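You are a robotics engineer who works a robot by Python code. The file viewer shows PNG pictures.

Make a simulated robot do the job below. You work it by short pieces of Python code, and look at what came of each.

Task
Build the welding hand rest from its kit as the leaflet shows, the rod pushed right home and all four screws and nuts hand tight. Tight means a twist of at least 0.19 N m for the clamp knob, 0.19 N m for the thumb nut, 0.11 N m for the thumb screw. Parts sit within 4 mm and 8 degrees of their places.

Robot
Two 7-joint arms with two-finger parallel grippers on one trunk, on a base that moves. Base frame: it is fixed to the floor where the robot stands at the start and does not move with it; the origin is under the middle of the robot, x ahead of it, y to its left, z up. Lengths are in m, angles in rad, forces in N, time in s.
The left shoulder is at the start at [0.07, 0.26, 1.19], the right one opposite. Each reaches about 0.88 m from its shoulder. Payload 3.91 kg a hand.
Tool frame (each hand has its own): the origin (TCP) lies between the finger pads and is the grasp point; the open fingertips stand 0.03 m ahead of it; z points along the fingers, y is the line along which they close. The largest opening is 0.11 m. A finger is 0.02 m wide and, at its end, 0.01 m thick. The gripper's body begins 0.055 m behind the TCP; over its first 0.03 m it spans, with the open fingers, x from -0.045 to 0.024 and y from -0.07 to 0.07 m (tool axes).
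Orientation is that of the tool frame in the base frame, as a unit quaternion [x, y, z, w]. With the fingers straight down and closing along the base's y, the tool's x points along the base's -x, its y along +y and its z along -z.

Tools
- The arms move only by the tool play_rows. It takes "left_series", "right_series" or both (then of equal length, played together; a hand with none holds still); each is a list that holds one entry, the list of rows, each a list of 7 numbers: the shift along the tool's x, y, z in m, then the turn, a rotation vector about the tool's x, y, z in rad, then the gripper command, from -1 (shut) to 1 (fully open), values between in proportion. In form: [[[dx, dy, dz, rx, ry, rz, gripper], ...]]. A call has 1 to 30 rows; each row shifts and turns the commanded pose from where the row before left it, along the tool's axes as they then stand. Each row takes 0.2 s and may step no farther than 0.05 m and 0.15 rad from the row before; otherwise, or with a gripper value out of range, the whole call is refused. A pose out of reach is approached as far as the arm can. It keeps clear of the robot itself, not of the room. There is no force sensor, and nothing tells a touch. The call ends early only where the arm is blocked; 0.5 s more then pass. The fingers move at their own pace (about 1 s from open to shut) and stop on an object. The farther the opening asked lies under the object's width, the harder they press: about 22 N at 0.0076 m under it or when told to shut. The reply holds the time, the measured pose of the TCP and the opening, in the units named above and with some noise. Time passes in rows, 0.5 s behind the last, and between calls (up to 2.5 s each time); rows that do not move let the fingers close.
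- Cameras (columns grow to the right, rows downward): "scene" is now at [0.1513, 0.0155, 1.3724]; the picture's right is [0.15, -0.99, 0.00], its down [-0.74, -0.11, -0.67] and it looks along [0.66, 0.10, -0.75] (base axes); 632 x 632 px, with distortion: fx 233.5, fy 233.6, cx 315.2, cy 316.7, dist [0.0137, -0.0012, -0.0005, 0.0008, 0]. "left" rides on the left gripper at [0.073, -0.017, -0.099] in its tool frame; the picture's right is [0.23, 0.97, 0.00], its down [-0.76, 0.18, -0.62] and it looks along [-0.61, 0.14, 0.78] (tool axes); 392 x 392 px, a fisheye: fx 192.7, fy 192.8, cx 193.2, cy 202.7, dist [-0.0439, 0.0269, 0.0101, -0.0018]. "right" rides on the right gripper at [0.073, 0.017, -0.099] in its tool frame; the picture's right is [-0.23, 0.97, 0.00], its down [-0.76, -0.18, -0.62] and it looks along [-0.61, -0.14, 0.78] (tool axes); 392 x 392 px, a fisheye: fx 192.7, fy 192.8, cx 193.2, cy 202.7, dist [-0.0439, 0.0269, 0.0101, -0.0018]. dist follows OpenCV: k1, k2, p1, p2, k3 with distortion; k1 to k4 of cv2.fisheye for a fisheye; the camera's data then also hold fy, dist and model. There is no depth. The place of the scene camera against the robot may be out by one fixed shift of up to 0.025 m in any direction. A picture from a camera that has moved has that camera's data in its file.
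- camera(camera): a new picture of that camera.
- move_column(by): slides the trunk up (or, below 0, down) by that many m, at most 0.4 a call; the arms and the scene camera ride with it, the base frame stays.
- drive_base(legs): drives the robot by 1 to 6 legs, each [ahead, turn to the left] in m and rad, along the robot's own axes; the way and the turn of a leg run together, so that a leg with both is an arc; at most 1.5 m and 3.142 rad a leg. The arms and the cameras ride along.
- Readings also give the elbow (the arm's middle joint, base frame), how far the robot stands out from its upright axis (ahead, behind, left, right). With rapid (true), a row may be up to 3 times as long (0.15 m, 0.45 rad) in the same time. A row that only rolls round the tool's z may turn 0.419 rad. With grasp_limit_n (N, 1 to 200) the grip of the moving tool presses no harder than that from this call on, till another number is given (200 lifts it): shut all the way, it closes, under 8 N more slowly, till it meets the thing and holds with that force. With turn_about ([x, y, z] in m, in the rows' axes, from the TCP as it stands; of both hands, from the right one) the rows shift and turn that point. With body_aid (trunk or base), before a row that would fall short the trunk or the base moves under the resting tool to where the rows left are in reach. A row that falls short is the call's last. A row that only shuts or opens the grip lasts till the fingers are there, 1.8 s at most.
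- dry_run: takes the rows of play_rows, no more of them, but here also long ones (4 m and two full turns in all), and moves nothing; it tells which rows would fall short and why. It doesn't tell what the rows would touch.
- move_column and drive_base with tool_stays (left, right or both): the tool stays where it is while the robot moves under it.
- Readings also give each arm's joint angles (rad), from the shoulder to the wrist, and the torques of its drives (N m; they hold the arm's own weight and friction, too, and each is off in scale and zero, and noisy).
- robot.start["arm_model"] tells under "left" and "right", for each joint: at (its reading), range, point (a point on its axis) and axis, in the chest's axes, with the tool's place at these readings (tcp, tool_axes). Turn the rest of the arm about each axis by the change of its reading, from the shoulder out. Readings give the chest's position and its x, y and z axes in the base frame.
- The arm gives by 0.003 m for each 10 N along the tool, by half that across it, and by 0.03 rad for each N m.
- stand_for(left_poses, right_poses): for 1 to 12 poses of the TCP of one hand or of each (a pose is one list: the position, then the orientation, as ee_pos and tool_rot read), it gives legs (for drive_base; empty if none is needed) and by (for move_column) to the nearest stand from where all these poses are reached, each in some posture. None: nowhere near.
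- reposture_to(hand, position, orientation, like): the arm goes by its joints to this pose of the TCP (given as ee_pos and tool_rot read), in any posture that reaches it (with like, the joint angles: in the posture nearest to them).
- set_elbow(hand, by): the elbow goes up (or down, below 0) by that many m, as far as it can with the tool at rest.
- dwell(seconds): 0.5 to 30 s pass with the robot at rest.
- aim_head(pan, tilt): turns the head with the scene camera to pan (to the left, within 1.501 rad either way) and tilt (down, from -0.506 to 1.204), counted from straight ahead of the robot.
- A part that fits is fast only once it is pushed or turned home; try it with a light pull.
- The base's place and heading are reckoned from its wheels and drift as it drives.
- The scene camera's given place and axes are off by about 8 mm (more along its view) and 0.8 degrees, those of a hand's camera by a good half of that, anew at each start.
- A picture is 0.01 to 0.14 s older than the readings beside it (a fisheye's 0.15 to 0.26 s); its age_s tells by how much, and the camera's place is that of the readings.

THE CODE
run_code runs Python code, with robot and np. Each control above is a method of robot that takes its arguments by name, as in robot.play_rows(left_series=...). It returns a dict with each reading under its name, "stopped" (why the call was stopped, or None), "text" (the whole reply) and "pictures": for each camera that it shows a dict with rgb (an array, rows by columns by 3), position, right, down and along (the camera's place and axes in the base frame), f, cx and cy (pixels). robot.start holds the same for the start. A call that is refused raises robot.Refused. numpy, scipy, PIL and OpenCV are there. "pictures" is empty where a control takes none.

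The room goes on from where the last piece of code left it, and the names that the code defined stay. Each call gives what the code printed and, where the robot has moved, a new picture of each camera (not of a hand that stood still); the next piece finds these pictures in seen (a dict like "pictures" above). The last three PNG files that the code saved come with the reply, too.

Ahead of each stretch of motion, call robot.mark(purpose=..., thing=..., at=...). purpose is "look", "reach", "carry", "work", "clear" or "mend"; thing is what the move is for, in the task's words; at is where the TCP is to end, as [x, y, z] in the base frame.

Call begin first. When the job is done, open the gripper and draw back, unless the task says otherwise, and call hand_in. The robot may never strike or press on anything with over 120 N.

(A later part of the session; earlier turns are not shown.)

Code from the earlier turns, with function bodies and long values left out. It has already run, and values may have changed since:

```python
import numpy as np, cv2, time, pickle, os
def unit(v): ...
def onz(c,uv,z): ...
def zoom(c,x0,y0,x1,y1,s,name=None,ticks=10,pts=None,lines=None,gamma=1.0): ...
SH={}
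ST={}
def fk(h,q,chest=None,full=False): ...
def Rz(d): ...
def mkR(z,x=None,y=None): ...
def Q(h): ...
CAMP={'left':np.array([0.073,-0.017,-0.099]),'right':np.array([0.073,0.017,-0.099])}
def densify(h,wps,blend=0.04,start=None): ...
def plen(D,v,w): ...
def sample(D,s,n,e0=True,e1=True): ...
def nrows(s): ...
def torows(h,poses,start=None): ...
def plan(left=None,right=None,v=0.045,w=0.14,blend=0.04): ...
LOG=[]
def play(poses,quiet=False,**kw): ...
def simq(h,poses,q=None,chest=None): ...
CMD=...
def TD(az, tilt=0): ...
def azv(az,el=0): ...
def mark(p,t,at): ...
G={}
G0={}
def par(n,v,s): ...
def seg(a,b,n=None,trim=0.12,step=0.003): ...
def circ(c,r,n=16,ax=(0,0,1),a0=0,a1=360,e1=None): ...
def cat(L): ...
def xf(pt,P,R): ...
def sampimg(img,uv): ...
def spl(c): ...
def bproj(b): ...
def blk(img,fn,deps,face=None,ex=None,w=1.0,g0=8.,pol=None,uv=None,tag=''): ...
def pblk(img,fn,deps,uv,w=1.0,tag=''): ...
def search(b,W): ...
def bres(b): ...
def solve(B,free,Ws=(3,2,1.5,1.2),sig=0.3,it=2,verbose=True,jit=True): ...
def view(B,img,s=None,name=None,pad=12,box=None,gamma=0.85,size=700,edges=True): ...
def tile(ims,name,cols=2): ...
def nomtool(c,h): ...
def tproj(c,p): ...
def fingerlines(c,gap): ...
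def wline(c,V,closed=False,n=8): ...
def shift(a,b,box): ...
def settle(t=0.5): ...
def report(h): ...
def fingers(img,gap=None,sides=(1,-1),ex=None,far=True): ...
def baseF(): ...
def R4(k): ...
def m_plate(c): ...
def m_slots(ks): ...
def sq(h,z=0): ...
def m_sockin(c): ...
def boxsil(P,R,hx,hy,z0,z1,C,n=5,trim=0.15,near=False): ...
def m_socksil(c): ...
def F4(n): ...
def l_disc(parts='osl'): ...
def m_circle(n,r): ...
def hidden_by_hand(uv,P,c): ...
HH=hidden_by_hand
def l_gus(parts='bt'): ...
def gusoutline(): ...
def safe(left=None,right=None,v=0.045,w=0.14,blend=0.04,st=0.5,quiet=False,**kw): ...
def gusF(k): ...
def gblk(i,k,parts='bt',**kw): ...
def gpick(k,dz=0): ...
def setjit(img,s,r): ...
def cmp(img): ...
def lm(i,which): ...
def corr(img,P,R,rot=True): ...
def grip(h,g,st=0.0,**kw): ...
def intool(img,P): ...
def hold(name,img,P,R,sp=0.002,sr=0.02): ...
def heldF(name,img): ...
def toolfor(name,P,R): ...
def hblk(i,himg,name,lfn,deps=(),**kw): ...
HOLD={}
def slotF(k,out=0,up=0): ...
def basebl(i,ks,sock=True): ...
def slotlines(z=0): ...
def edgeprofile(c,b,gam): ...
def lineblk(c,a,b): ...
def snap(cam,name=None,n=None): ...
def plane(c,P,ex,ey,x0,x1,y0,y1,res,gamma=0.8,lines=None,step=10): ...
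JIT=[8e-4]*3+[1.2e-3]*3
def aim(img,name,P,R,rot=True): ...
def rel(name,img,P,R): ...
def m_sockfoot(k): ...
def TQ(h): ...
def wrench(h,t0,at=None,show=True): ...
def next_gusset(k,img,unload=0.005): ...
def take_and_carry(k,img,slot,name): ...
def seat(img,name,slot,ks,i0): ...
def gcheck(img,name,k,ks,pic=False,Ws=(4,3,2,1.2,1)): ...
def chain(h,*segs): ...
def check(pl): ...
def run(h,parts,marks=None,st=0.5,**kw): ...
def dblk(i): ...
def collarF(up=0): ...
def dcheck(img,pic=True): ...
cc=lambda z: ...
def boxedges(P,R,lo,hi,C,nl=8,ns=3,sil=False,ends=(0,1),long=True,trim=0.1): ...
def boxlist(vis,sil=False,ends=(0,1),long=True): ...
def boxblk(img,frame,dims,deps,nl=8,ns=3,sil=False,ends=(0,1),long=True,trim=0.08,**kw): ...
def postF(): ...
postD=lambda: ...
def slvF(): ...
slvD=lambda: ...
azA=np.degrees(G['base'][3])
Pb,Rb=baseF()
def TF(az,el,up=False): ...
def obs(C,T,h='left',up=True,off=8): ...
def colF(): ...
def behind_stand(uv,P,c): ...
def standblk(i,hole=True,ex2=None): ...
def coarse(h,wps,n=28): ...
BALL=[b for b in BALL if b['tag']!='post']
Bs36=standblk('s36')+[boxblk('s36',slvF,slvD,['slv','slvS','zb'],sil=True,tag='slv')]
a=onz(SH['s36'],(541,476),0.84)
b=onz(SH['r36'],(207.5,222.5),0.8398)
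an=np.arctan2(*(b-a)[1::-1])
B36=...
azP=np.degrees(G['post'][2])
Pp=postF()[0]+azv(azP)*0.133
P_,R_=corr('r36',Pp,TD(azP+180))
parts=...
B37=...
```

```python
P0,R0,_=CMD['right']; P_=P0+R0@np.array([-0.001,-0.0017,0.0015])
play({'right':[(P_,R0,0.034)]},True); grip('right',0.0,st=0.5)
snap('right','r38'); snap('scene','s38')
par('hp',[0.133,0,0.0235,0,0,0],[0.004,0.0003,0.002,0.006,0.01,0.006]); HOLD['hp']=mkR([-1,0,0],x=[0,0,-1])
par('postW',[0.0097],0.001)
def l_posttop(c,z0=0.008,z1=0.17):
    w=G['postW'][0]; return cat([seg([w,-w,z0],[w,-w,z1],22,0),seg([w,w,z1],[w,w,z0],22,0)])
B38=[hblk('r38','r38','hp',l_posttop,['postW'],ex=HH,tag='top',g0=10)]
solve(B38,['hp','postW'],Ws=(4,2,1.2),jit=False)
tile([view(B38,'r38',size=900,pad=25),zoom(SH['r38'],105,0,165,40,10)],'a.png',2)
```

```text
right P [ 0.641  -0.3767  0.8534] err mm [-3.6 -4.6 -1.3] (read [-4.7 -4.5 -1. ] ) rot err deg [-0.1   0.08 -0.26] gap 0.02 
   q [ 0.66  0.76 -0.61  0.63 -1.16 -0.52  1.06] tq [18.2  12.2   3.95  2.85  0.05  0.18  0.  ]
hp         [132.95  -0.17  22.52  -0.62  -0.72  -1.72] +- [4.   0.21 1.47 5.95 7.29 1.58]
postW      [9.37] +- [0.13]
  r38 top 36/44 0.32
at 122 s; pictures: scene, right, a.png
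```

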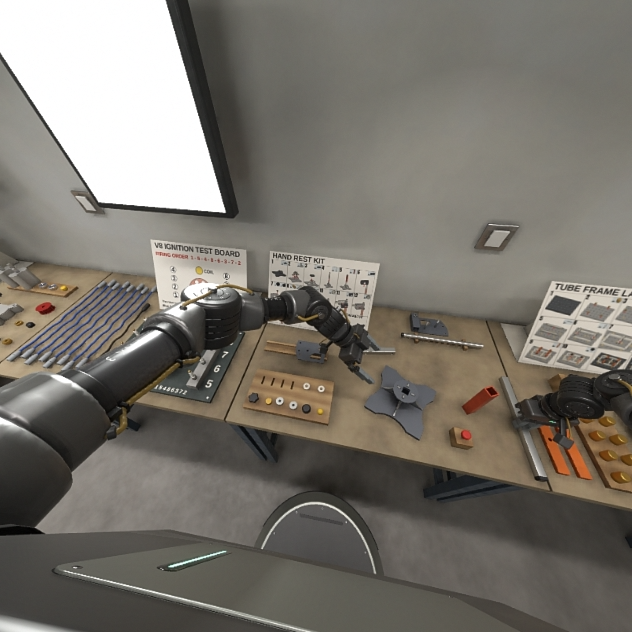

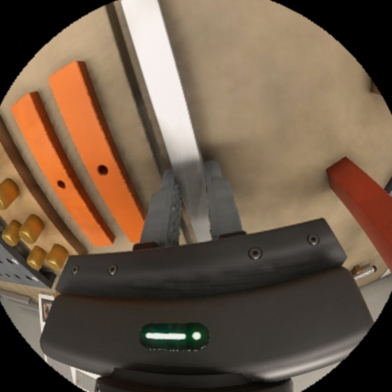

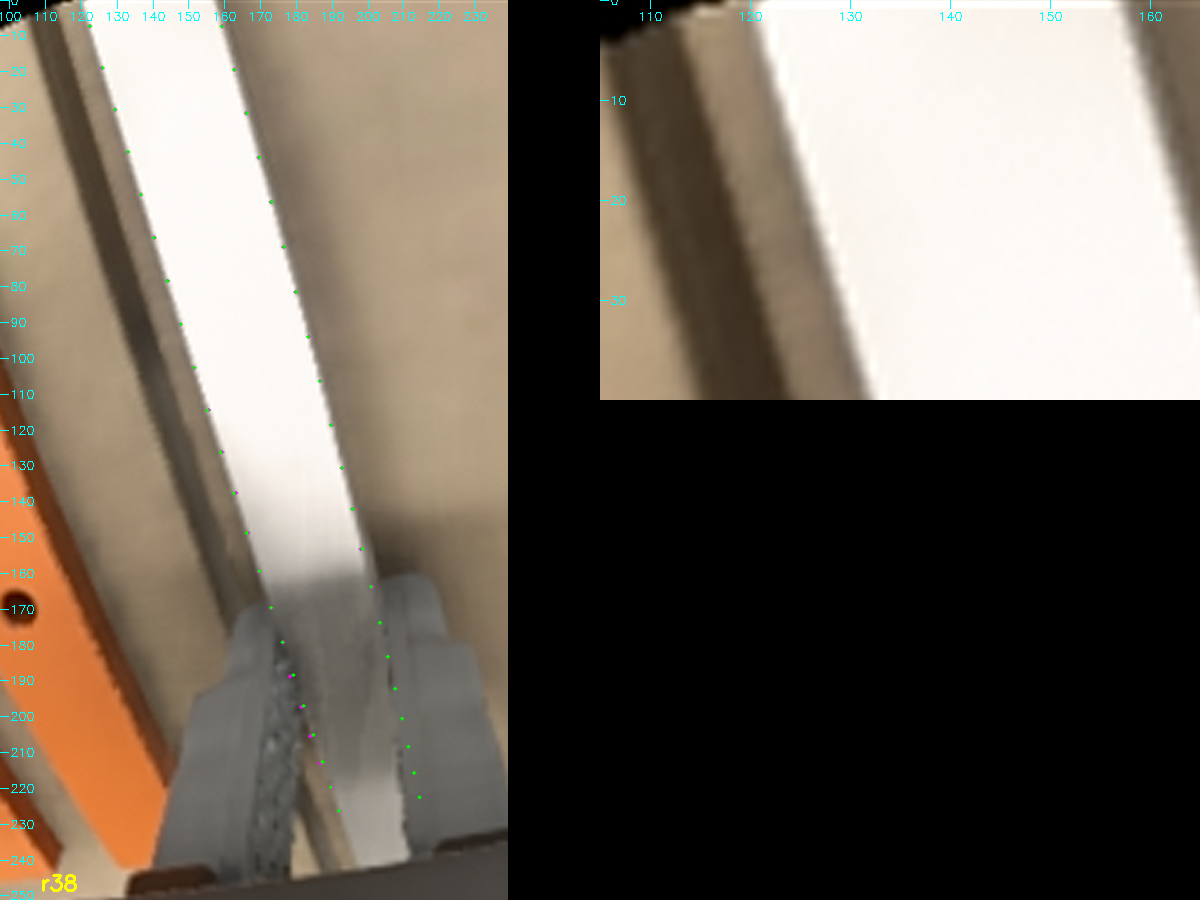

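```python
def postT(up):
    P_,R_=baseF(); return P_+[0,0,0.056+up],R_@Rz(180)
OFFR=np.array([-0.002,-0.0025,-0.001])
P0,R0,_=CMD['right']; Pt,Rt=toolfor('hp',*postT(0.012)); Rt=TF(azA,0); Pt=Pt-OFFR; print(Pt)
parts=chain('right',([(P0+[0,0,0.012],None)],dict(v=0.009)),
 ([(P0+[0,0,0.07],None,None,0.04),([0.59,-0.36,1.07],TF(azP-4,-35),None,0.06),([0.535,-0.2,1.125],TF(azA+4,0),None,0.06),(Pt+[0,0,0.06],Rt,None,0.03),(Pt+[0,0,0.02],Rt)],{}),([(Pt,Rt)],dict(v=0.01)))
for P_,R_,g in sum(parts,[])[::2]: print(np.round(P_+R_@G['hp'][:3],3),end=' ')
run('right',parts,{0:('carry','post',toolfor('hp',*postT(-0.056))[0])})
snap('right','r39'); snap('left','l39',24); snap('scene','s39')
postD=lambda:([-G['postW'][0]]*2+[0.006],[G['postW'][0]]*2+[G['postS'][1]])
def hbox(i,himg,name,dims,deps=(),**kw):
    if 'j_'+himg not in G: par('j_'+himg,np.zeros(6),JIT)
    return boxblk(i,lambda:heldF(name,himg),dims,[name,'j_'+himg]+list(deps),**kw)
B39=standblk('l39')+standblk('r39')[1:]+standblk('s39')
solve(B39[:2],[],Ws=(3,2,1.2)); 
Bh=[hbox(i,'r39','hp',postD,['postW'],nl=20,ex=HH,tag='post',ends=(),trim=0.01,g0=6) for i in('l39','r39','s39')]
tile([view(B39+Bh,'l39',size=800,edges=False,box=(130,110,230,260)),view(B39+Bh,'r39',size=800,edges=False,box=(60,0,220,130))],'a.png')
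```

```text
[ 0.5333 -0.0301  1.0322]
[ 0.518 -0.412  0.838] [ 0.518 -0.412  0.864] [ 0.513 -0.407  0.905] [ 0.513 -0.397  0.914] [ 0.521 -0.385  0.929] [ 0.533 -0.358  0.947] [ 0.543 -0.292  0.962] [ 0.554 -0.218  0.982] [ 0.557 -0.131  0.978] [ 0.556 -0.046  0.96 ] [ 0.556 -0.032  0.919] [ 0.556 -0.032  0.899] right P [ 0.5335 -0.0339  1.0286] err mm [ 0.2 -3.8 -3.6] (read [-1.  -5.3 -2.2] ) rot err deg [-0.02  0.24 -0.44] gap 0.02 
   q [-0.16 -0.12 -0.48  1.75  0.89  0.07 -0.18] tq [ 8.83 -4.83 -1.74  8.15 -0.59  1.9  -0.07]
  l39 plate 45/56 0.28 | collar 32/40 0.51
at 128 s; pictures: scene, right, a.png
```

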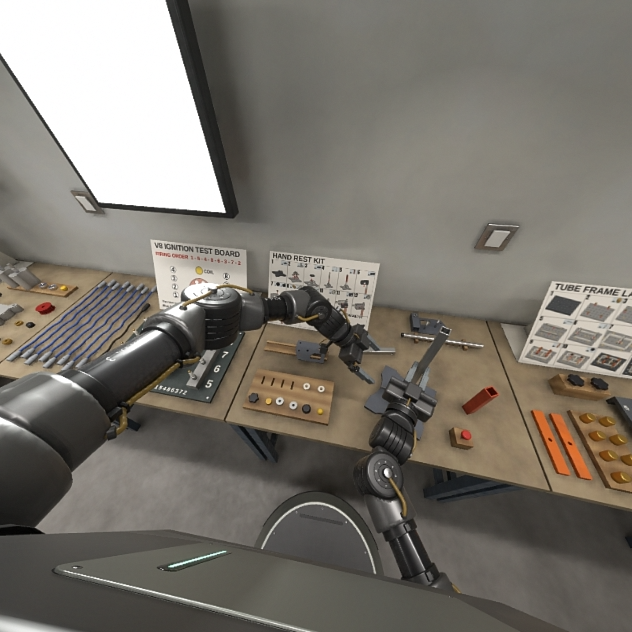

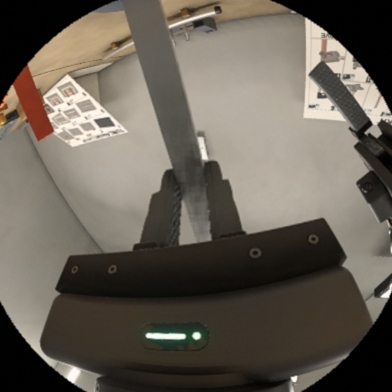

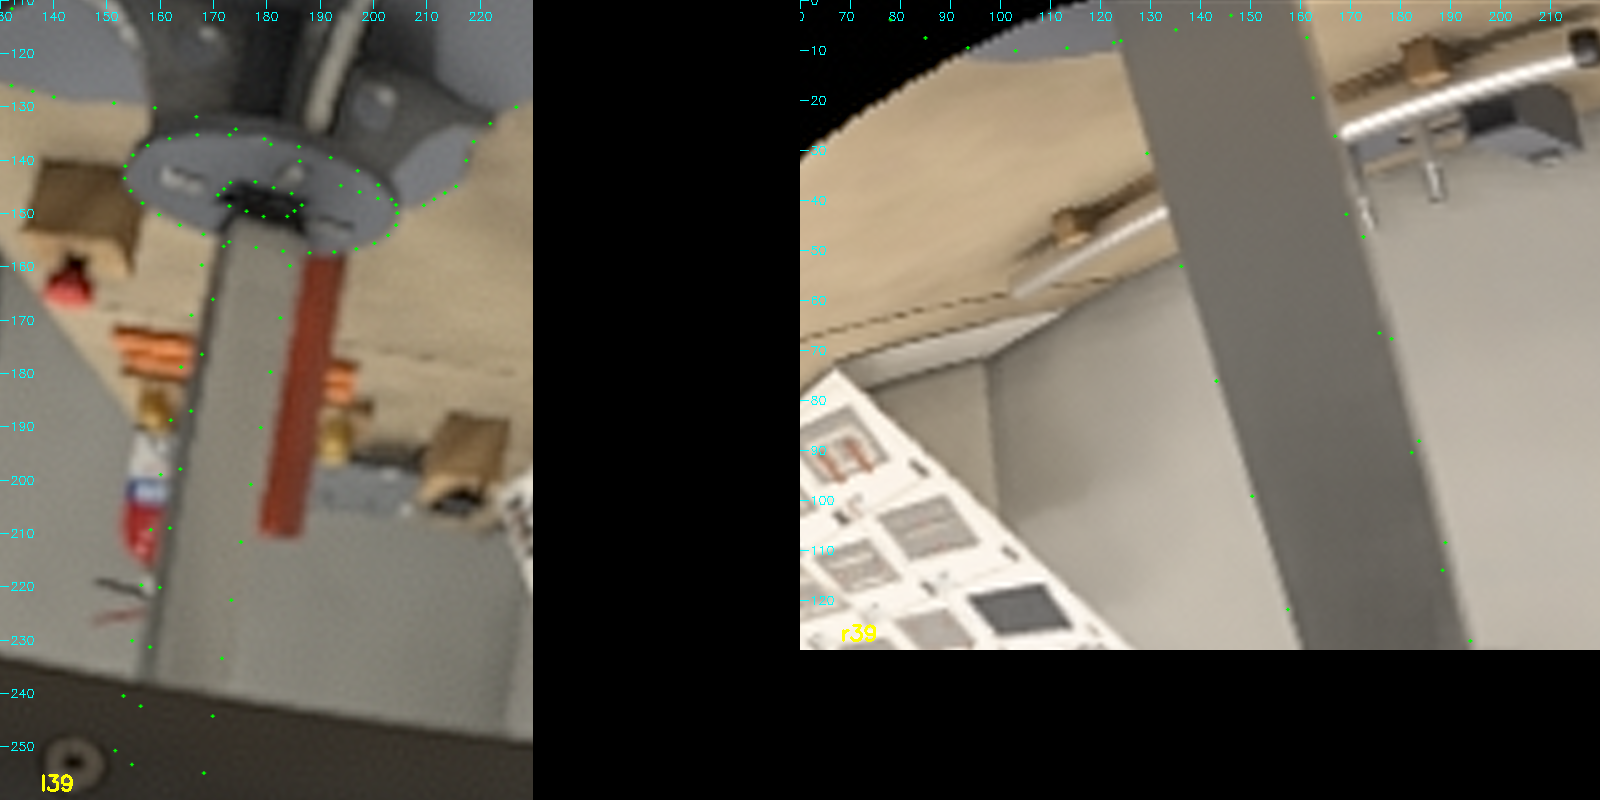

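```python
def exl(uv,P,c): return HH(uv,P,c)|(uv[:,1]>232)
def exs(uv,P,c): return P[:,2]<1.075
Bh=[hbox('l39','r39','hp',postD,['postW'],nl=30,ex=exl,tag='post',ends=(),trim=0.01,g0=6),hbox('r39','r39','hp',postD,['postW'],nl=24,ex=HH,tag='post',ends=(),trim=0.01,g0=6,sil=True),hbox('s39','r39','hp',postD,['postW','postS'],nl=24,ns=3,ex=exs,tag='post',ends=(1,),trim=0.01,g0=6,sil=True)]
Bs39=[blk('s39',m_plate,['base','baseS'],face=20,tag='plate',ex=lambda uv,P,c:(np.abs(uv[:,0]-400-(400-uv[:,1])*0.3)<24))]+lm('s39',['nutA','nutB','washA','washB'])+[boxblk('s39',slvF,slvD,['slv','slvS','zb'],sil=True,tag='slv')]
Br39=[blk('r39',lambda c:xf(circ([0,0,0],G['discS'][0],30,a0=-50,a1=50,e1=[1,0,0]),*colF()),['base','col','discS'],ex=lambda uv,P,c:(uv[:,0]>121)&(uv[:,0]<165),tag='rim'),boxblk('r39',slvF,slvD,['slv','slvS','zb'],sil=True,tag='slv')]
solve(Bs39,[],Ws=(2,1.2),verbose=False)
solve(Bh+Bs39+Br39+B39[:2],['hp','postW'],Ws=(4,3,2,1.2),verbose=2); cmp('r39'); rel('hp','r39',*postT(0))
Pg,Rg=heldF('hp','r39')
tile([view(Bh,'l39',size=600,box=(155,130,205,180),gamma=0.6),view(Bh+Bs39,'s39',size=600,box=(360,310,460,440)),plane(SH['l39'],Pg,Rb[:,0],[0,0,1],-25,25,-20,30,0.085,gamma=0.5,step=5)],'a.png',3)
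```

```text
hp         [131.43  -0.11  26.04  -1.87  -5.27  -0.26] +- [1.05 0.1  0.4  4.9  3.46 1.21]
postW      [9.78] +- [0.05]
  l39 post 31/90 0.49 | plate 45/56 0.32 | collar 32/40 0.52
  r39 post 23/48 0.46 | rim 4/30 0.15 | slv 17/28 0.34
  s39 post 26/54 0.35 | plate 26/56 0.37 | nutA 16/16 0.12 | nutB 16/16 0.14 | washA 16/16 0.11 | washB 16/16 0.15 | slv 28/28 0.29
r39 vs cmd: seen [-1.6 -2.8 -3.6] [-0.01  0.35 -0.24] | cam [-0.5 -4.3 -2.5] [ 0.03  0.3  -0.33] | read [-1.  -5.3 -2.2] [ 0.02  0.32 -0.25] | fk [-0.6 -3.6 -1.9] [ 0.1   0.34 -0.31]
hp in place frame mm [-3.28  0.61 10.76] deg [ 0.06 -0.04 -0.07]
at 128 s; pictures: a.png
```

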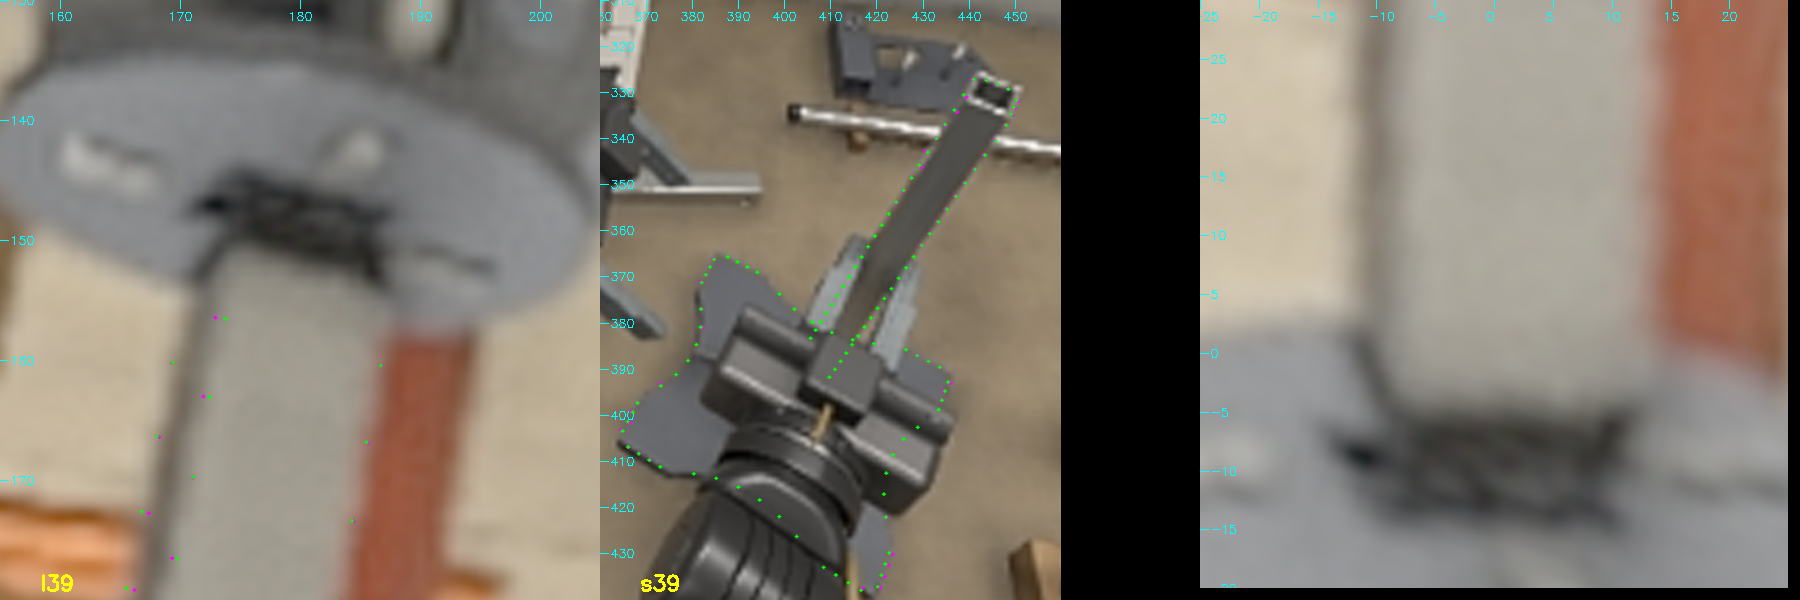

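```python
t0=TQ('right'); q0=Q('right')
Pa,Ra=aim('r39','hp',*postT(0.008),rot=False); Pc,Rc=aim('r39','hp',*postT(-0.010),rot=False); Pa=Pa-Rb[:,0]*0.0004; Pc=Pc-Rb[:,0]*0.0004
mark('work','post',toolfor('hp',*postT(-0.056))[0])
safe(right=[(Pa,Ra,None,0),(Pc,Rc)],v=0.004); wrench('right',t0,postT(0)[0])
snap('left','l40',16); snap('right','r40'); cmp('r40')
tile([zoom(SH['l40'],150,125,210,180,9,gamma=0.6)],'a.png',1)
```

```text
right P [ 0.5293 -0.0326  1.0107] err mm [-0.4 -3.5 -0.8] (read [-0.8 -1.6 -0.4] ) rot err deg [-0.29  0.06 -0.3 ] gap 0.02 
   q [-0.16 -0.13 -0.47  1.68  0.89  0.13 -0.14] tq [ 7.56 -5.7  -3.1   8.04 -0.55  1.62  0.12]
   push N [-4.7  1.   1.3] Nm [ 0.12 -0.03 -0.16] dtq [-1.27 -0.87 -1.36 -0.11  0.04 -0.28  0.19]
r40 vs cmd: seen [-1.4 -2.5 -0.7] [-0.27  0.05 -0.14] | cam [-0.8 -2.6 -0.5] [-0.27  0.05 -0.29] | read [-0.8 -1.6 -0.4] [-0.32  0.02 -0.25] | fk [-1.3 -2.6 -0.4] [-0.21  0.08 -0.31]
at 130 s; pictures: scene, right, a.png
```

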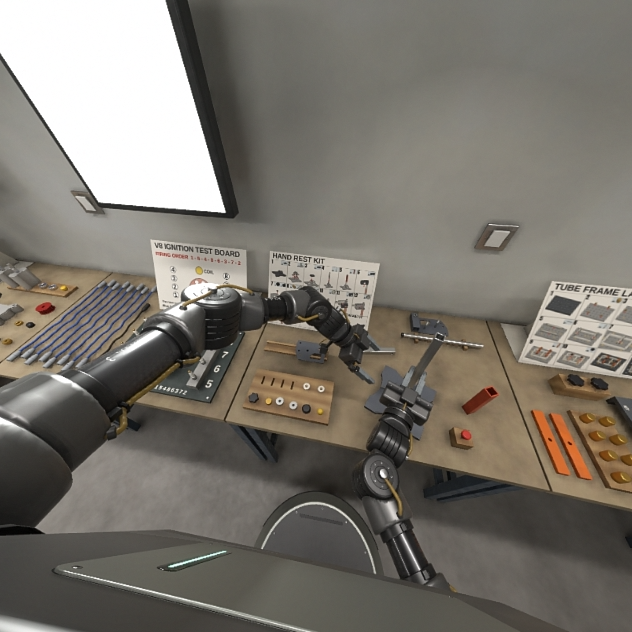

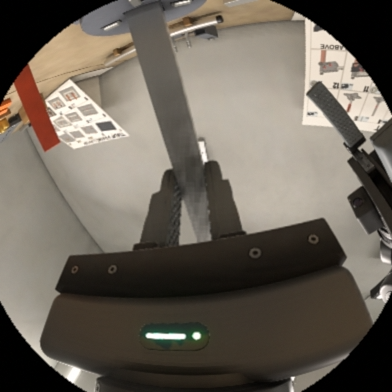

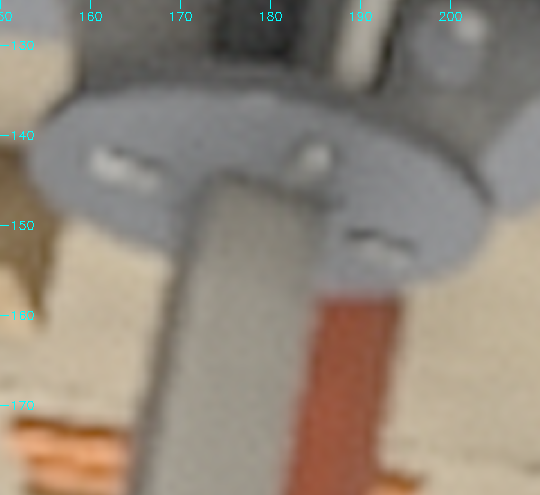

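```python
P0=CMD['right'][0]; d=Rb@np.array([0.0005,-0.0003,0])
safe(right=[(P0+d+[0,0,-0.006],None,None,0),(P0+d+[0,0,-0.044],None)],v=0.006); wrench('right',t0,postT(-0.02)[0])
snap('right','r41'); B41=[standblk('r41',hole=False,ex2=lambda uv,P,c:np.abs(uv[:,0]-(140+uv[:,1]*0.28))<22)[1]]; solve(B41,[],Ws=(3,2,1.2)); cmp('r41'); rel('hp','r41',*postT(-0.056))
```

```text
right P [ 0.5303 -0.0326  0.9648] err mm [ 0.1 -3.2 -2.6] (read [ 0.4 -2.9 -1.4] ) rot err deg [-0.04  0.33 -0.31] gap 0.02 
   q [-0.14 -0.14 -0.43  1.5   0.87  0.22 -0.02] tq [ 9.07 -4.72 -2.13  8.32 -0.09  1.88  0.  ]
   push N [-2.8 -0.6  1.3] Nm [ 0.15  0.01 -0.21] dtq [ 0.24  0.11 -0.39  0.17  0.5  -0.02  0.07]
  r41 collar 13/28 0.20
r41 vs cmd: seen [-0.5 -2.9 -3.4] [-0.04  0.41 -0.14] | cam [-0.1 -2.9 -1.8] [-0.04  0.36 -0.29] | read [ 0.4 -2.9 -1.4] [-0.06  0.33 -0.33] | fk [-0.8 -2.6 -1.3] [-0.01  0.41 -0.23]
hp in place frame mm [-1.09  0.33  2.22] deg [ 0.1  -0.1   0.03]
at 133 s; pictures: scene, right
```

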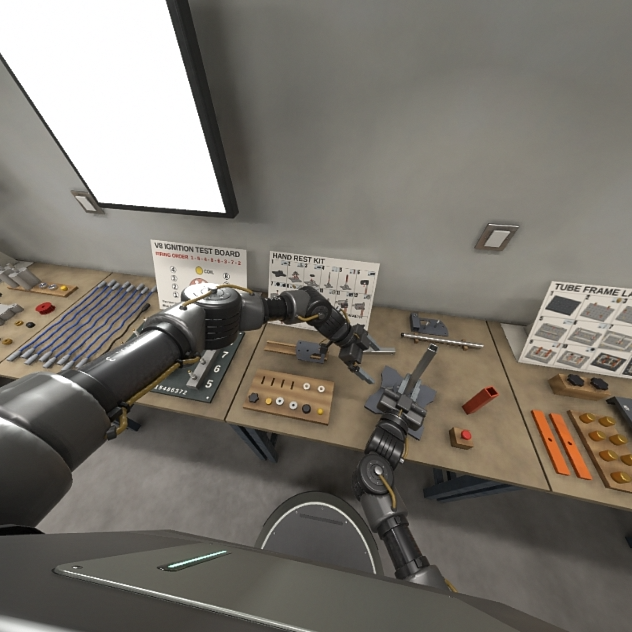

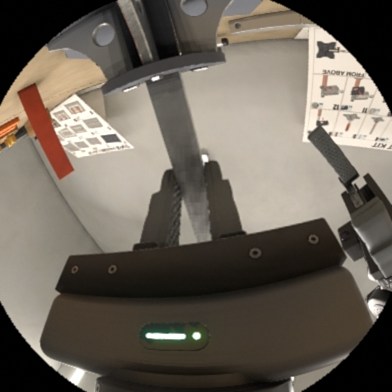

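```python
t1=TQ('right')
for k in range(4):
    P0=CMD['right'][0]; safe(right=[(P0+[0,0,-0.004],None)],v=0.002,st=0,quiet=True); w=wrench('right',t1,postT(-0.02)[0]); print(ST['right_ee_pos'],fk('right',Q('right'))[0])
    if w[2]<-9: break
settle(); snap('right','r42'); B42=[standblk('r42',hole=False,ex2=lambda uv,P,c:np.abs(uv[:,0]-(140+uv[:,1]*0.28))<22)[1]]; cmp('r42'); rel('hp','r42',*postT(-0.056))
tile([plane(SH['r42'],Pb,-Rb[:,1],[0,0,1],-48,48,25,75,0.07,gamma=0.6,step=5)],'a.png',1)
```

```text
push N [ 0.5 -0.5 -4.1] Nm [ 0.05  0.   -0.01] dtq [-2.16  0.24  0.8  -1.42  0.13 -0.83  0.  ]
[0.5292, -0.0333, 0.9633] [ 0.5285 -0.0336  0.9637]
   push N [ -1.6   1.3 -12.1] Nm [ 0.03 -0.04 -0.06] dtq [-6.06 -1.61  0.28 -5.45 -0.29 -2.7   0.13]
[0.5291, -0.0329, 0.9632] [ 0.5299 -0.0331  0.9633]
r42 vs cmd: seen [-0.9 -3.5  3.6] [-0.07 -0.35 -0.17] | cam [-0.4 -3.6  3.7] [-0.07 -0.35 -0.32] | read [-1.2 -3.4  3.8] [-0.1  -0.32 -0.33] | fk [-0.3 -3.6  4. ] [-0.03 -0.34 -0.34]
hp in place frame mm [-2.41  0.86  1.52] deg [0.05 0.65 0.  ]
at 135 s; pictures: scene, right, a.png
```

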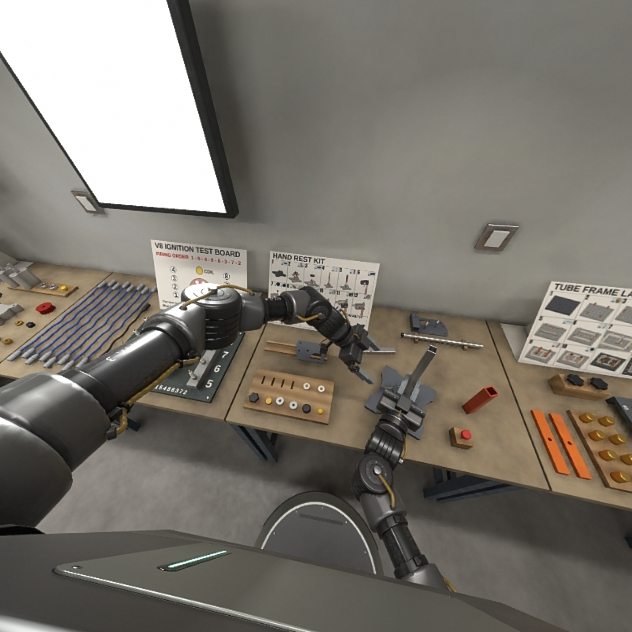

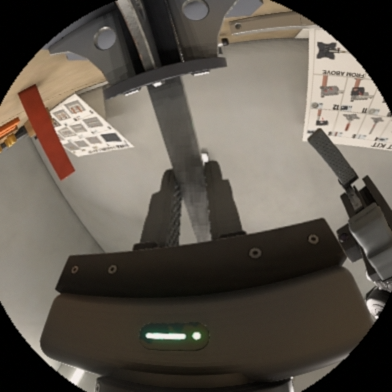

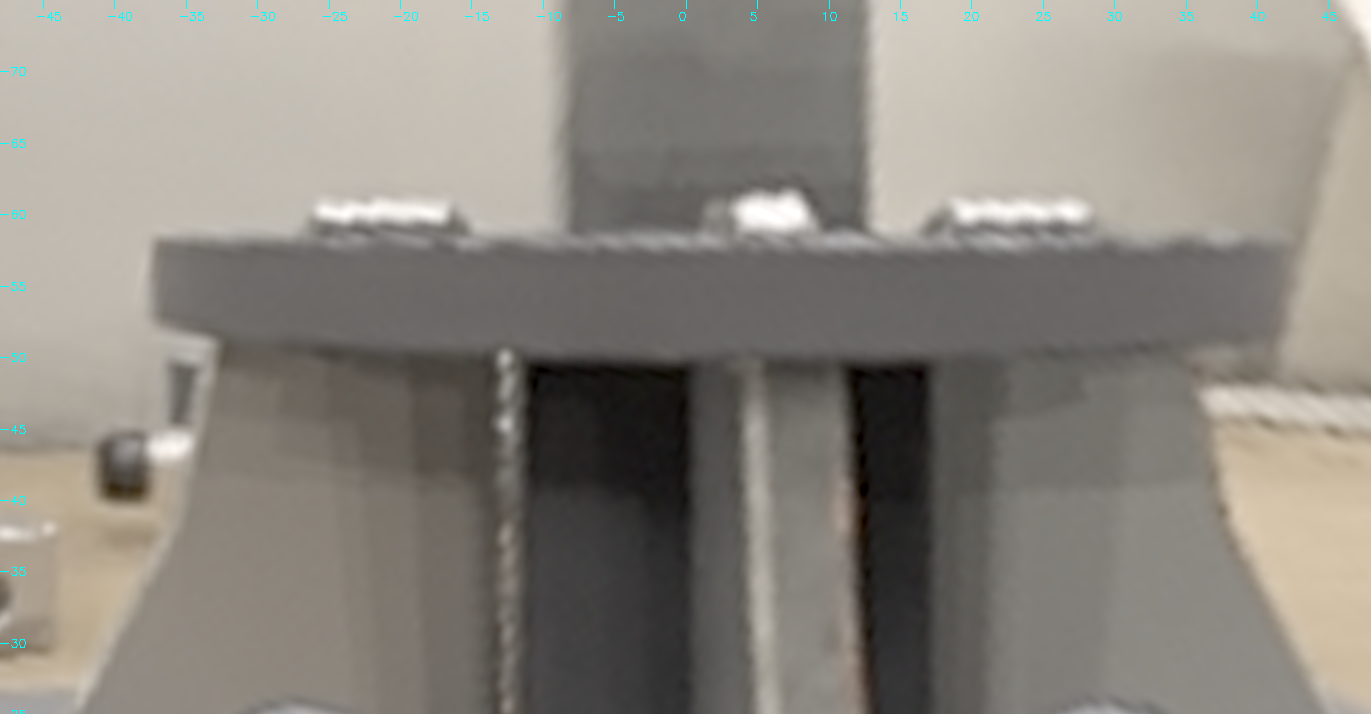

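```python
azS=np.degrees(G['slv'][2]); RS=TF(azS,-8); PS=slvF()[0]+[0,0,0.112]-RS[:,2]*0.012
P0,R0,_=CMD['right']
parts=chain('right',('raw',[(P0+[0,0,0.004],R0,0.0),(P0+[0,0,0.006],R0,0.045),(P0+[0,0,0.006],R0,0.045),(P0+[0,0,0.006]-R0[:,2]*0.003,R0,0.045)]),
 ([(P0-R0[:,2]*0.085+[0,0,0.015],R0,0.05,0.035),([0.48,-0.22,1.01],TF(22,-6),0.06,0.06),(PS-RS[:,2]*0.085-OFFR,RS,0.06,0.03),(PS-RS[:,2]*0.045-OFFR,RS,0.06)],{}))
parts=[parts[0]+parts[1][:3],parts[1][3:]]
run('right',parts,{0:('clear','post',P0-R0[:,2]*0.08),1:('reach','sleeve',PS)})
snap('right','r43'); snap('scene','s43')
B43=[boxblk('r43',slvF,slvD,['slv','slvS','zb'],sil=True,ex=HH,tag='slv',nl=14)]
solve(B43,[],Ws=(5,3,2,1.2)); cmp('r43'); print(intool('r43',PS)*1000)
tile([view(B43,'r43',size=700,pad=25)],'a.png',1)
```

```text
right P [ 0.5802 -0.2747  0.9392] err mm [-3.4 -4.7 -1.1] (read [-5.  -4.5 -0.2] ) rot err deg [ 0.    0.48 -0.28] gap 0.0593 
   q [-0.22  0.86 -0.46  1.4   0.26  0.49  0.8 ] tq [ 5.93 14.18  5.59  3.88  1.52  0.83 -0.03]
  r43 slv 40/40 0.28
r43 vs cmd: seen [-3.4 -2.4 -2.3] [ 0.03  0.47 -0.12] | cam [-4.  -4.8 -0.8] [ 0.03  0.42 -0.27] | read [-5.  -4.5 -0.2] [ 0.07  0.37 -0.19] | fk [-3.6 -5.3 -0.9] [ 0.01  0.41 -0.35]
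[-1.7287 -0.9336 45.7946]
at 141 s; pictures: scene, right, a.png
```

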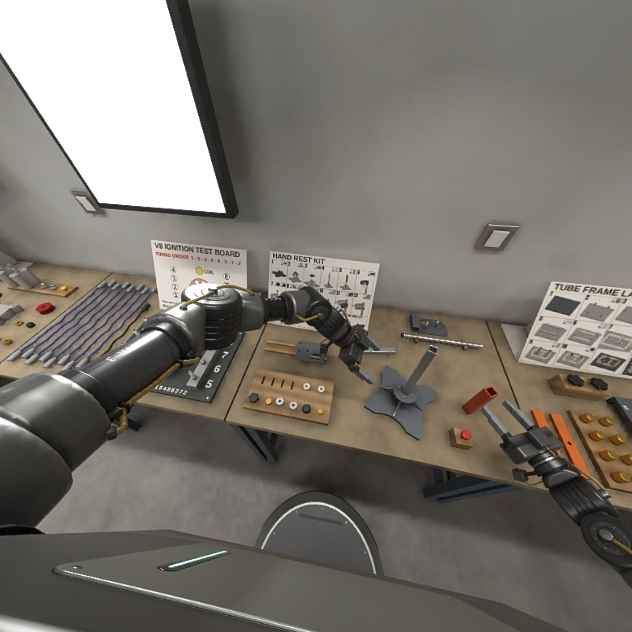

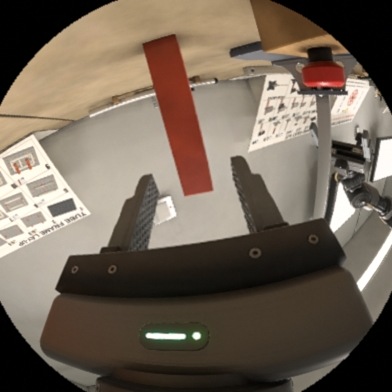

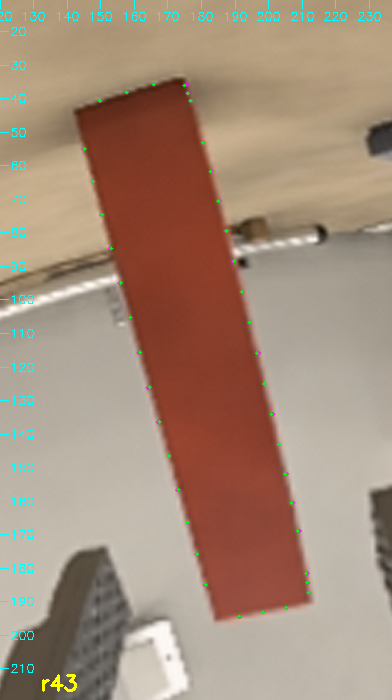

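```python
P_,R_=corr('r43',PS,RS)
parts=chain('right',([(P_,R_,0.042)],dict(v=0.016)))
run('right',parts,st=0); grip('right',0.0,st=0.5)
snap('right','r44')
par('hs',np.r_[RS.T@(slvF()[0]-PS),0,0,0],[0.002,0.0003,0.002,0.005,0.01,0.005]); HOLD['hs']=RS.T@Rz(azS)
B44=[hbox('r44','r44','hs',slvD,['slvS'],nl=16,ns=4,ex=HH,tag='slv',sil=True)]
solve(B44,['hs'],Ws=(3,2,1.2),jit=False); print(G0['hs']*1000)
tile([view(B44,'r44',size=700,pad=25)],'a.png',1)
```

```text
right P [ 0.6168 -0.2428  0.9332] err mm [-1.1 -2.7 -2.2] (read [-1.9 -2.9 -0.5] ) rot err deg [ 0.04  0.4  -0.37] gap 0.0416 
   q [-0.08  0.8  -0.5   1.33  0.2   0.46  0.77] tq [ 7.6  13.52  5.42  4.67  1.56  0.79  0.  ]
right P [ 0.6166 -0.2427  0.9336] err mm [-1.3 -2.6 -1.8] (read [-2.1 -2.9 -0.1] ) rot err deg [ 0.09  0.4  -0.36] gap 0.0269 
   q [-0.08  0.8  -0.5   1.33  0.2   0.46  0.77] tq [ 7.95 13.78  5.18  3.49  1.38  0.65 -0.07]
hs         [112.2    0.25  25.44  -5.25   4.84   2.62] +- [0.14 0.09 0.47 3.29 5.5  1.53]
  r44 slv 40/48 0.30
[110.91    -0.      27.5874   0.       0.       0.    ]
at 144 s; pictures: scene, right, a.png
```

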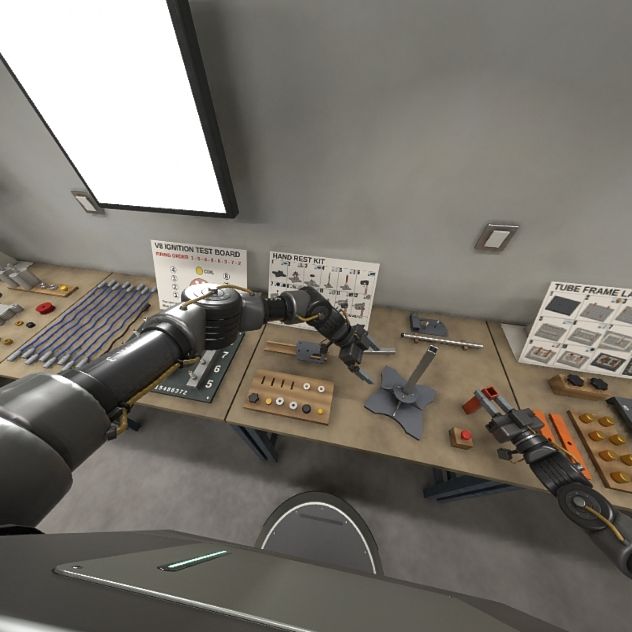

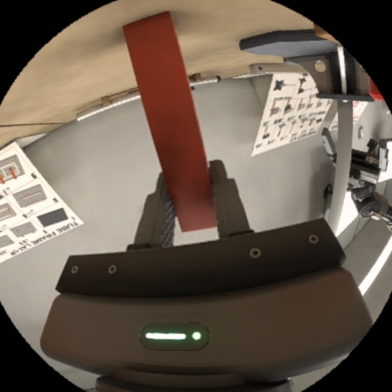

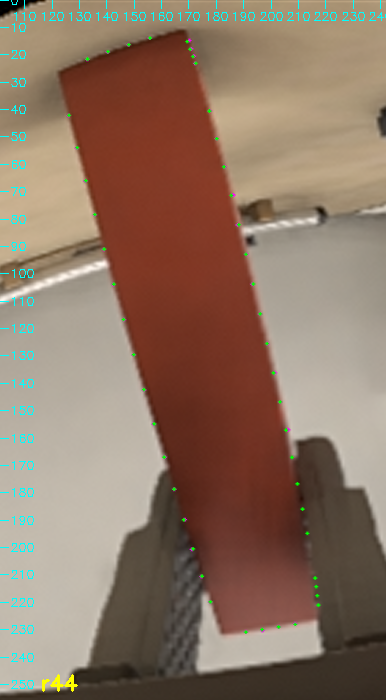

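```python
lib20=r'''
def both(pl,pr):
    n=max(len(pl),len(pr)); return {'left':pl+[pl[-1]]*(n-len(pl)),'right':pr+[pr[-1]]*(n-len(pr))}
def stretch(h,wps,n,blend=0.04):
    D=densify(h,wps,blend); s=plen(D,0.045,0.14); return sample(D,s,max(n,nrows(s)))
def run2(pl,pr,st=0.5,**kw):
    p=both(pl,pr); check(p); r=play(p,True,**kw)
    if r['stopped'] or 'out of reach' in r['text']: print(r['text'])
    if st: settle(st)
    report('left'); report('right'); return r
'''
exec(lib20)
par('stp',[0,0,0.2925,0],[0.003,0.003,0.003,0.02])
def stpF():
    P_,R_=baseF(); x=G['stp']; ax=R_@unit([x[0],x[1],x[2]-0.03]); return P_+R_@x[:3],mkR(ax,x=R_@[np.cos(x[3]),np.sin(x[3]),0])
def slvT(up):
    P_,R_=stpF(); return P_+R_[:,2]*up,R_
Pt,Rt=toolfor('hs',*slvT(0.012)); Rt=TF(azA,-8); Pt=Pt-OFFR; P0,R0,_=CMD['right']; print(Pt)
pr=sum(chain('right',([(P0+[0,0,0.012],None)],dict(v=0.009)),([(P0+[0,0,0.10],None,None,0.05),([0.585,-0.17,1.25],TF(14,-8),None,0.05),(Pt+[0,-0.02,0.022],Rt,None,0.02),(Pt+[0,0,0.006],Rt)],{}),([(Pt,Rt)],dict(v=0.008))),[])
C=Pb*[1,1,0]+azv(100)*0.262+[0,0,1.165]; RO=TF(-80,-28); PO=C-RO@CAMP['left']; print(PO)
pl=stretch('left',[(PO,RO)],len(pr)-3)
mark('carry','sleeve',toolfor('hs',*slvT(-0.236))[0])
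print(np.round(simq('right',pr)[-1],2))
run2(pl,pr)
snap('right','r45'); snap('left','l45',24); snap('scene','s45')
stpD=lambda:([-G['postW'][0]]*2+[-0.235],[G['postW'][0]]*2+[0])
def stpblk(i,**kw): return boxblk(i,stpF,stpD,['base','stp','postW'],tag='post',g0=6,**kw)
B45=[stpblk(i,nl=24,ex=HH,ends=(1,),trim=0.02) for i in('l45','r45')]+[hbox(i,'r45','hs',slvD,['slvS'],nl=16,ns=4,ex=HH,tag='slv',sil=True) for i in('l45','r45')]
tile([view(B45,'l45',size=800,edges=False,box=(120,60,260,250)),view(B45,'r45',size=800,edges=False,box=(90,0,210,100))],'a.png')
```

```text
[ 0.5455 -0.0311  1.2503]
[0.5461 0.1065 1.183 ]
[ 0.18 -0.34 -0.57  2.37  1.33 -0.44 -1.16  0.  ]
Traceback (most recent call last):
  File "code81", line 25, in <module>
    run2(pl,pr)
    ~~~~^^^^^^^
RuntimeError: dry run (15 rows, every 1): right hand would fall short: row 11, 12, 13, 14 (row 11: the arm would meet the robot's body; short by 0.027 m and 0.07 rad; the last pose is in reach with the trunk moved by -0.25 m; with body_aid the robot looks for a place from which the rows are in reach)
at 144 s; pictures: scene
```

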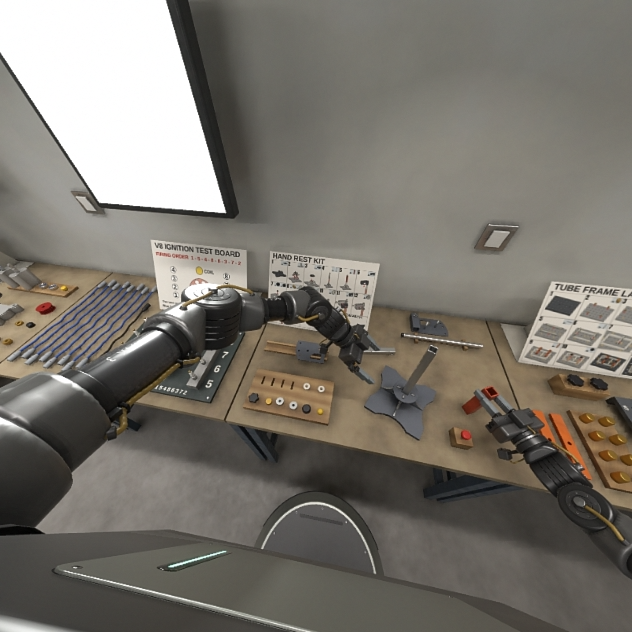

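```python
Rt=TF(azA+90,-8); Pt=slvT(0.012)[0]-Rt@G['hs'][:3]-OFFR; print(Pt)
w=[(P0+[0,0,0.10],None,None,0.05),([0.585,-0.17,1.25],TF(66,-8),None,0.05),(Pt+[0,-0.02,0.022],Rt,None,0.02),(Pt,Rt,None,0),(Pt-[0,0,0.255],Rt)]
print(robot.dry_run(right_series=[torows('right',coarse('right',w))])['text']); print(np.round(simq('right',plan(right=w)['right'])[::3],2))
for azc in(140,155):
    C=Pb*[1,1,0]+azv(azc)*0.235+[0,0,1.165]; RO=TF(azc-180,-28); PO=C-RO@CAMP['left']; pl=plan(left=[(PO,RO)])['left']
    print(PO,robot.dry_run(left_series=[torows('left',pl)])['text'],np.round(simq('left',pl)[-1],2))
```

```text
[ 0.5549 -0.0418  1.2504]
every row is in reach
[[-0.09  0.84 -0.49  1.41  0.19  0.42  0.78  0.  ]
 [-0.19  1.08 -0.39  1.8   0.17  0.21  0.91  0.  ]
 [-0.14  1.33 -0.3   2.04  0.05  0.2   1.11  0.  ]
 [ 0.36  1.17 -0.41  2.1  -0.43  0.27  1.18  0.  ]
 [ 0.37  0.98 -0.56  1.94 -0.48  0.3   0.93  0.  ]
 [ 0.3   0.84 -0.69  1.61 -0.44  0.48  0.63  0.  ]]
[0.4778 0.0512 1.183 ] every row is in reach [ 1.12  0.28 -1.44  2.05 -0.52 -0.81  1.52  0.  ]
[0.4582 0.0286 1.183 ] every row is in reach [ 1.02  0.12 -1.38  2.1  -0.71 -1.26  1.74  0.  ]
at 144 s; pictures: scene
```

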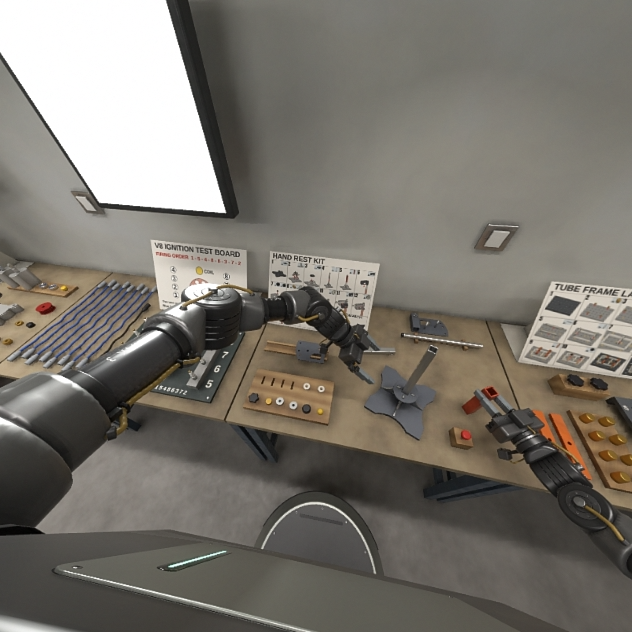

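```python
pr=sum(chain('right',([(P0+[0,0,0.012],None)],dict(v=0.009)),([(P0+[0,0,0.10],None,None,0.05),([0.585,-0.17,1.25],TF(66,-8),None,0.05),(Pt+[0,-0.02,0.022],Rt,None,0.02),(Pt+[0,0,0.006],Rt)],{}),([(Pt,Rt)],dict(v=0.008))),[])
C=Pb*[1,1,0]+azv(145)*0.235+[0,0,1.165]; RO=TF(-35,-28); PO=C-RO@CAMP['left']
pl=stretch('left',[(PO,RO)],len(pr)-3)
mark('carry','sleeve',Pt-[0,0,0.248])
run2(pl,pr)
snap('right','r45'); snap('left','l45',24); snap('scene','s45')
stpD=lambda:([-G['postW'][0]]*2+[-0.235],[G['postW'][0]]*2+[0])
def stpblk(i,**kw): return boxblk(i,stpF,stpD,['base','stp','postW'],tag='post',g0=6,**kw)
B45=[stpblk(i,nl=24,ex=HH,ends=(1,),trim=0.02) for i in('l45','r45')]+[hbox(i,'r45','hs',slvD,['slvS'],nl=16,ns=4,ex=HH,tag='slv',sil=True) for i in('l45','r45')]
tile([view(B45,'l45',size=800,edges=False,box=(120,40,260,230)),view(B45,'r45',size=800,edges=False,box=(90,0,210,100))],'a.png')
```

```text
left P [0.47   0.0396 1.1799] err mm [-0.6 -4.7 -3.1] (read [ 0.7 -3.4 -2.3] ) rot err deg [-0.13 -0.03 -0.44] gap 0.1078 
   q [ 1.1   0.23 -1.46  2.07 -0.51 -0.96  1.55] tq [21.03 -0.47 11.69  3.96  1.14  0.09  0.  ]
right P [ 0.5543 -0.0441  1.2497] err mm [-0.6 -2.3 -0.6] (read [-1.  -3.3  0.1] ) rot err deg [-0.07  0.19 -0.22] gap 0.0269 
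   q [ 0.46  1.05 -0.49  2.07 -0.53  0.24  1.13] tq [16.12 11.51  9.02  3.02  2.75  0.86  0.05]
at 148 s; pictures: scene, right, left, a.png
```

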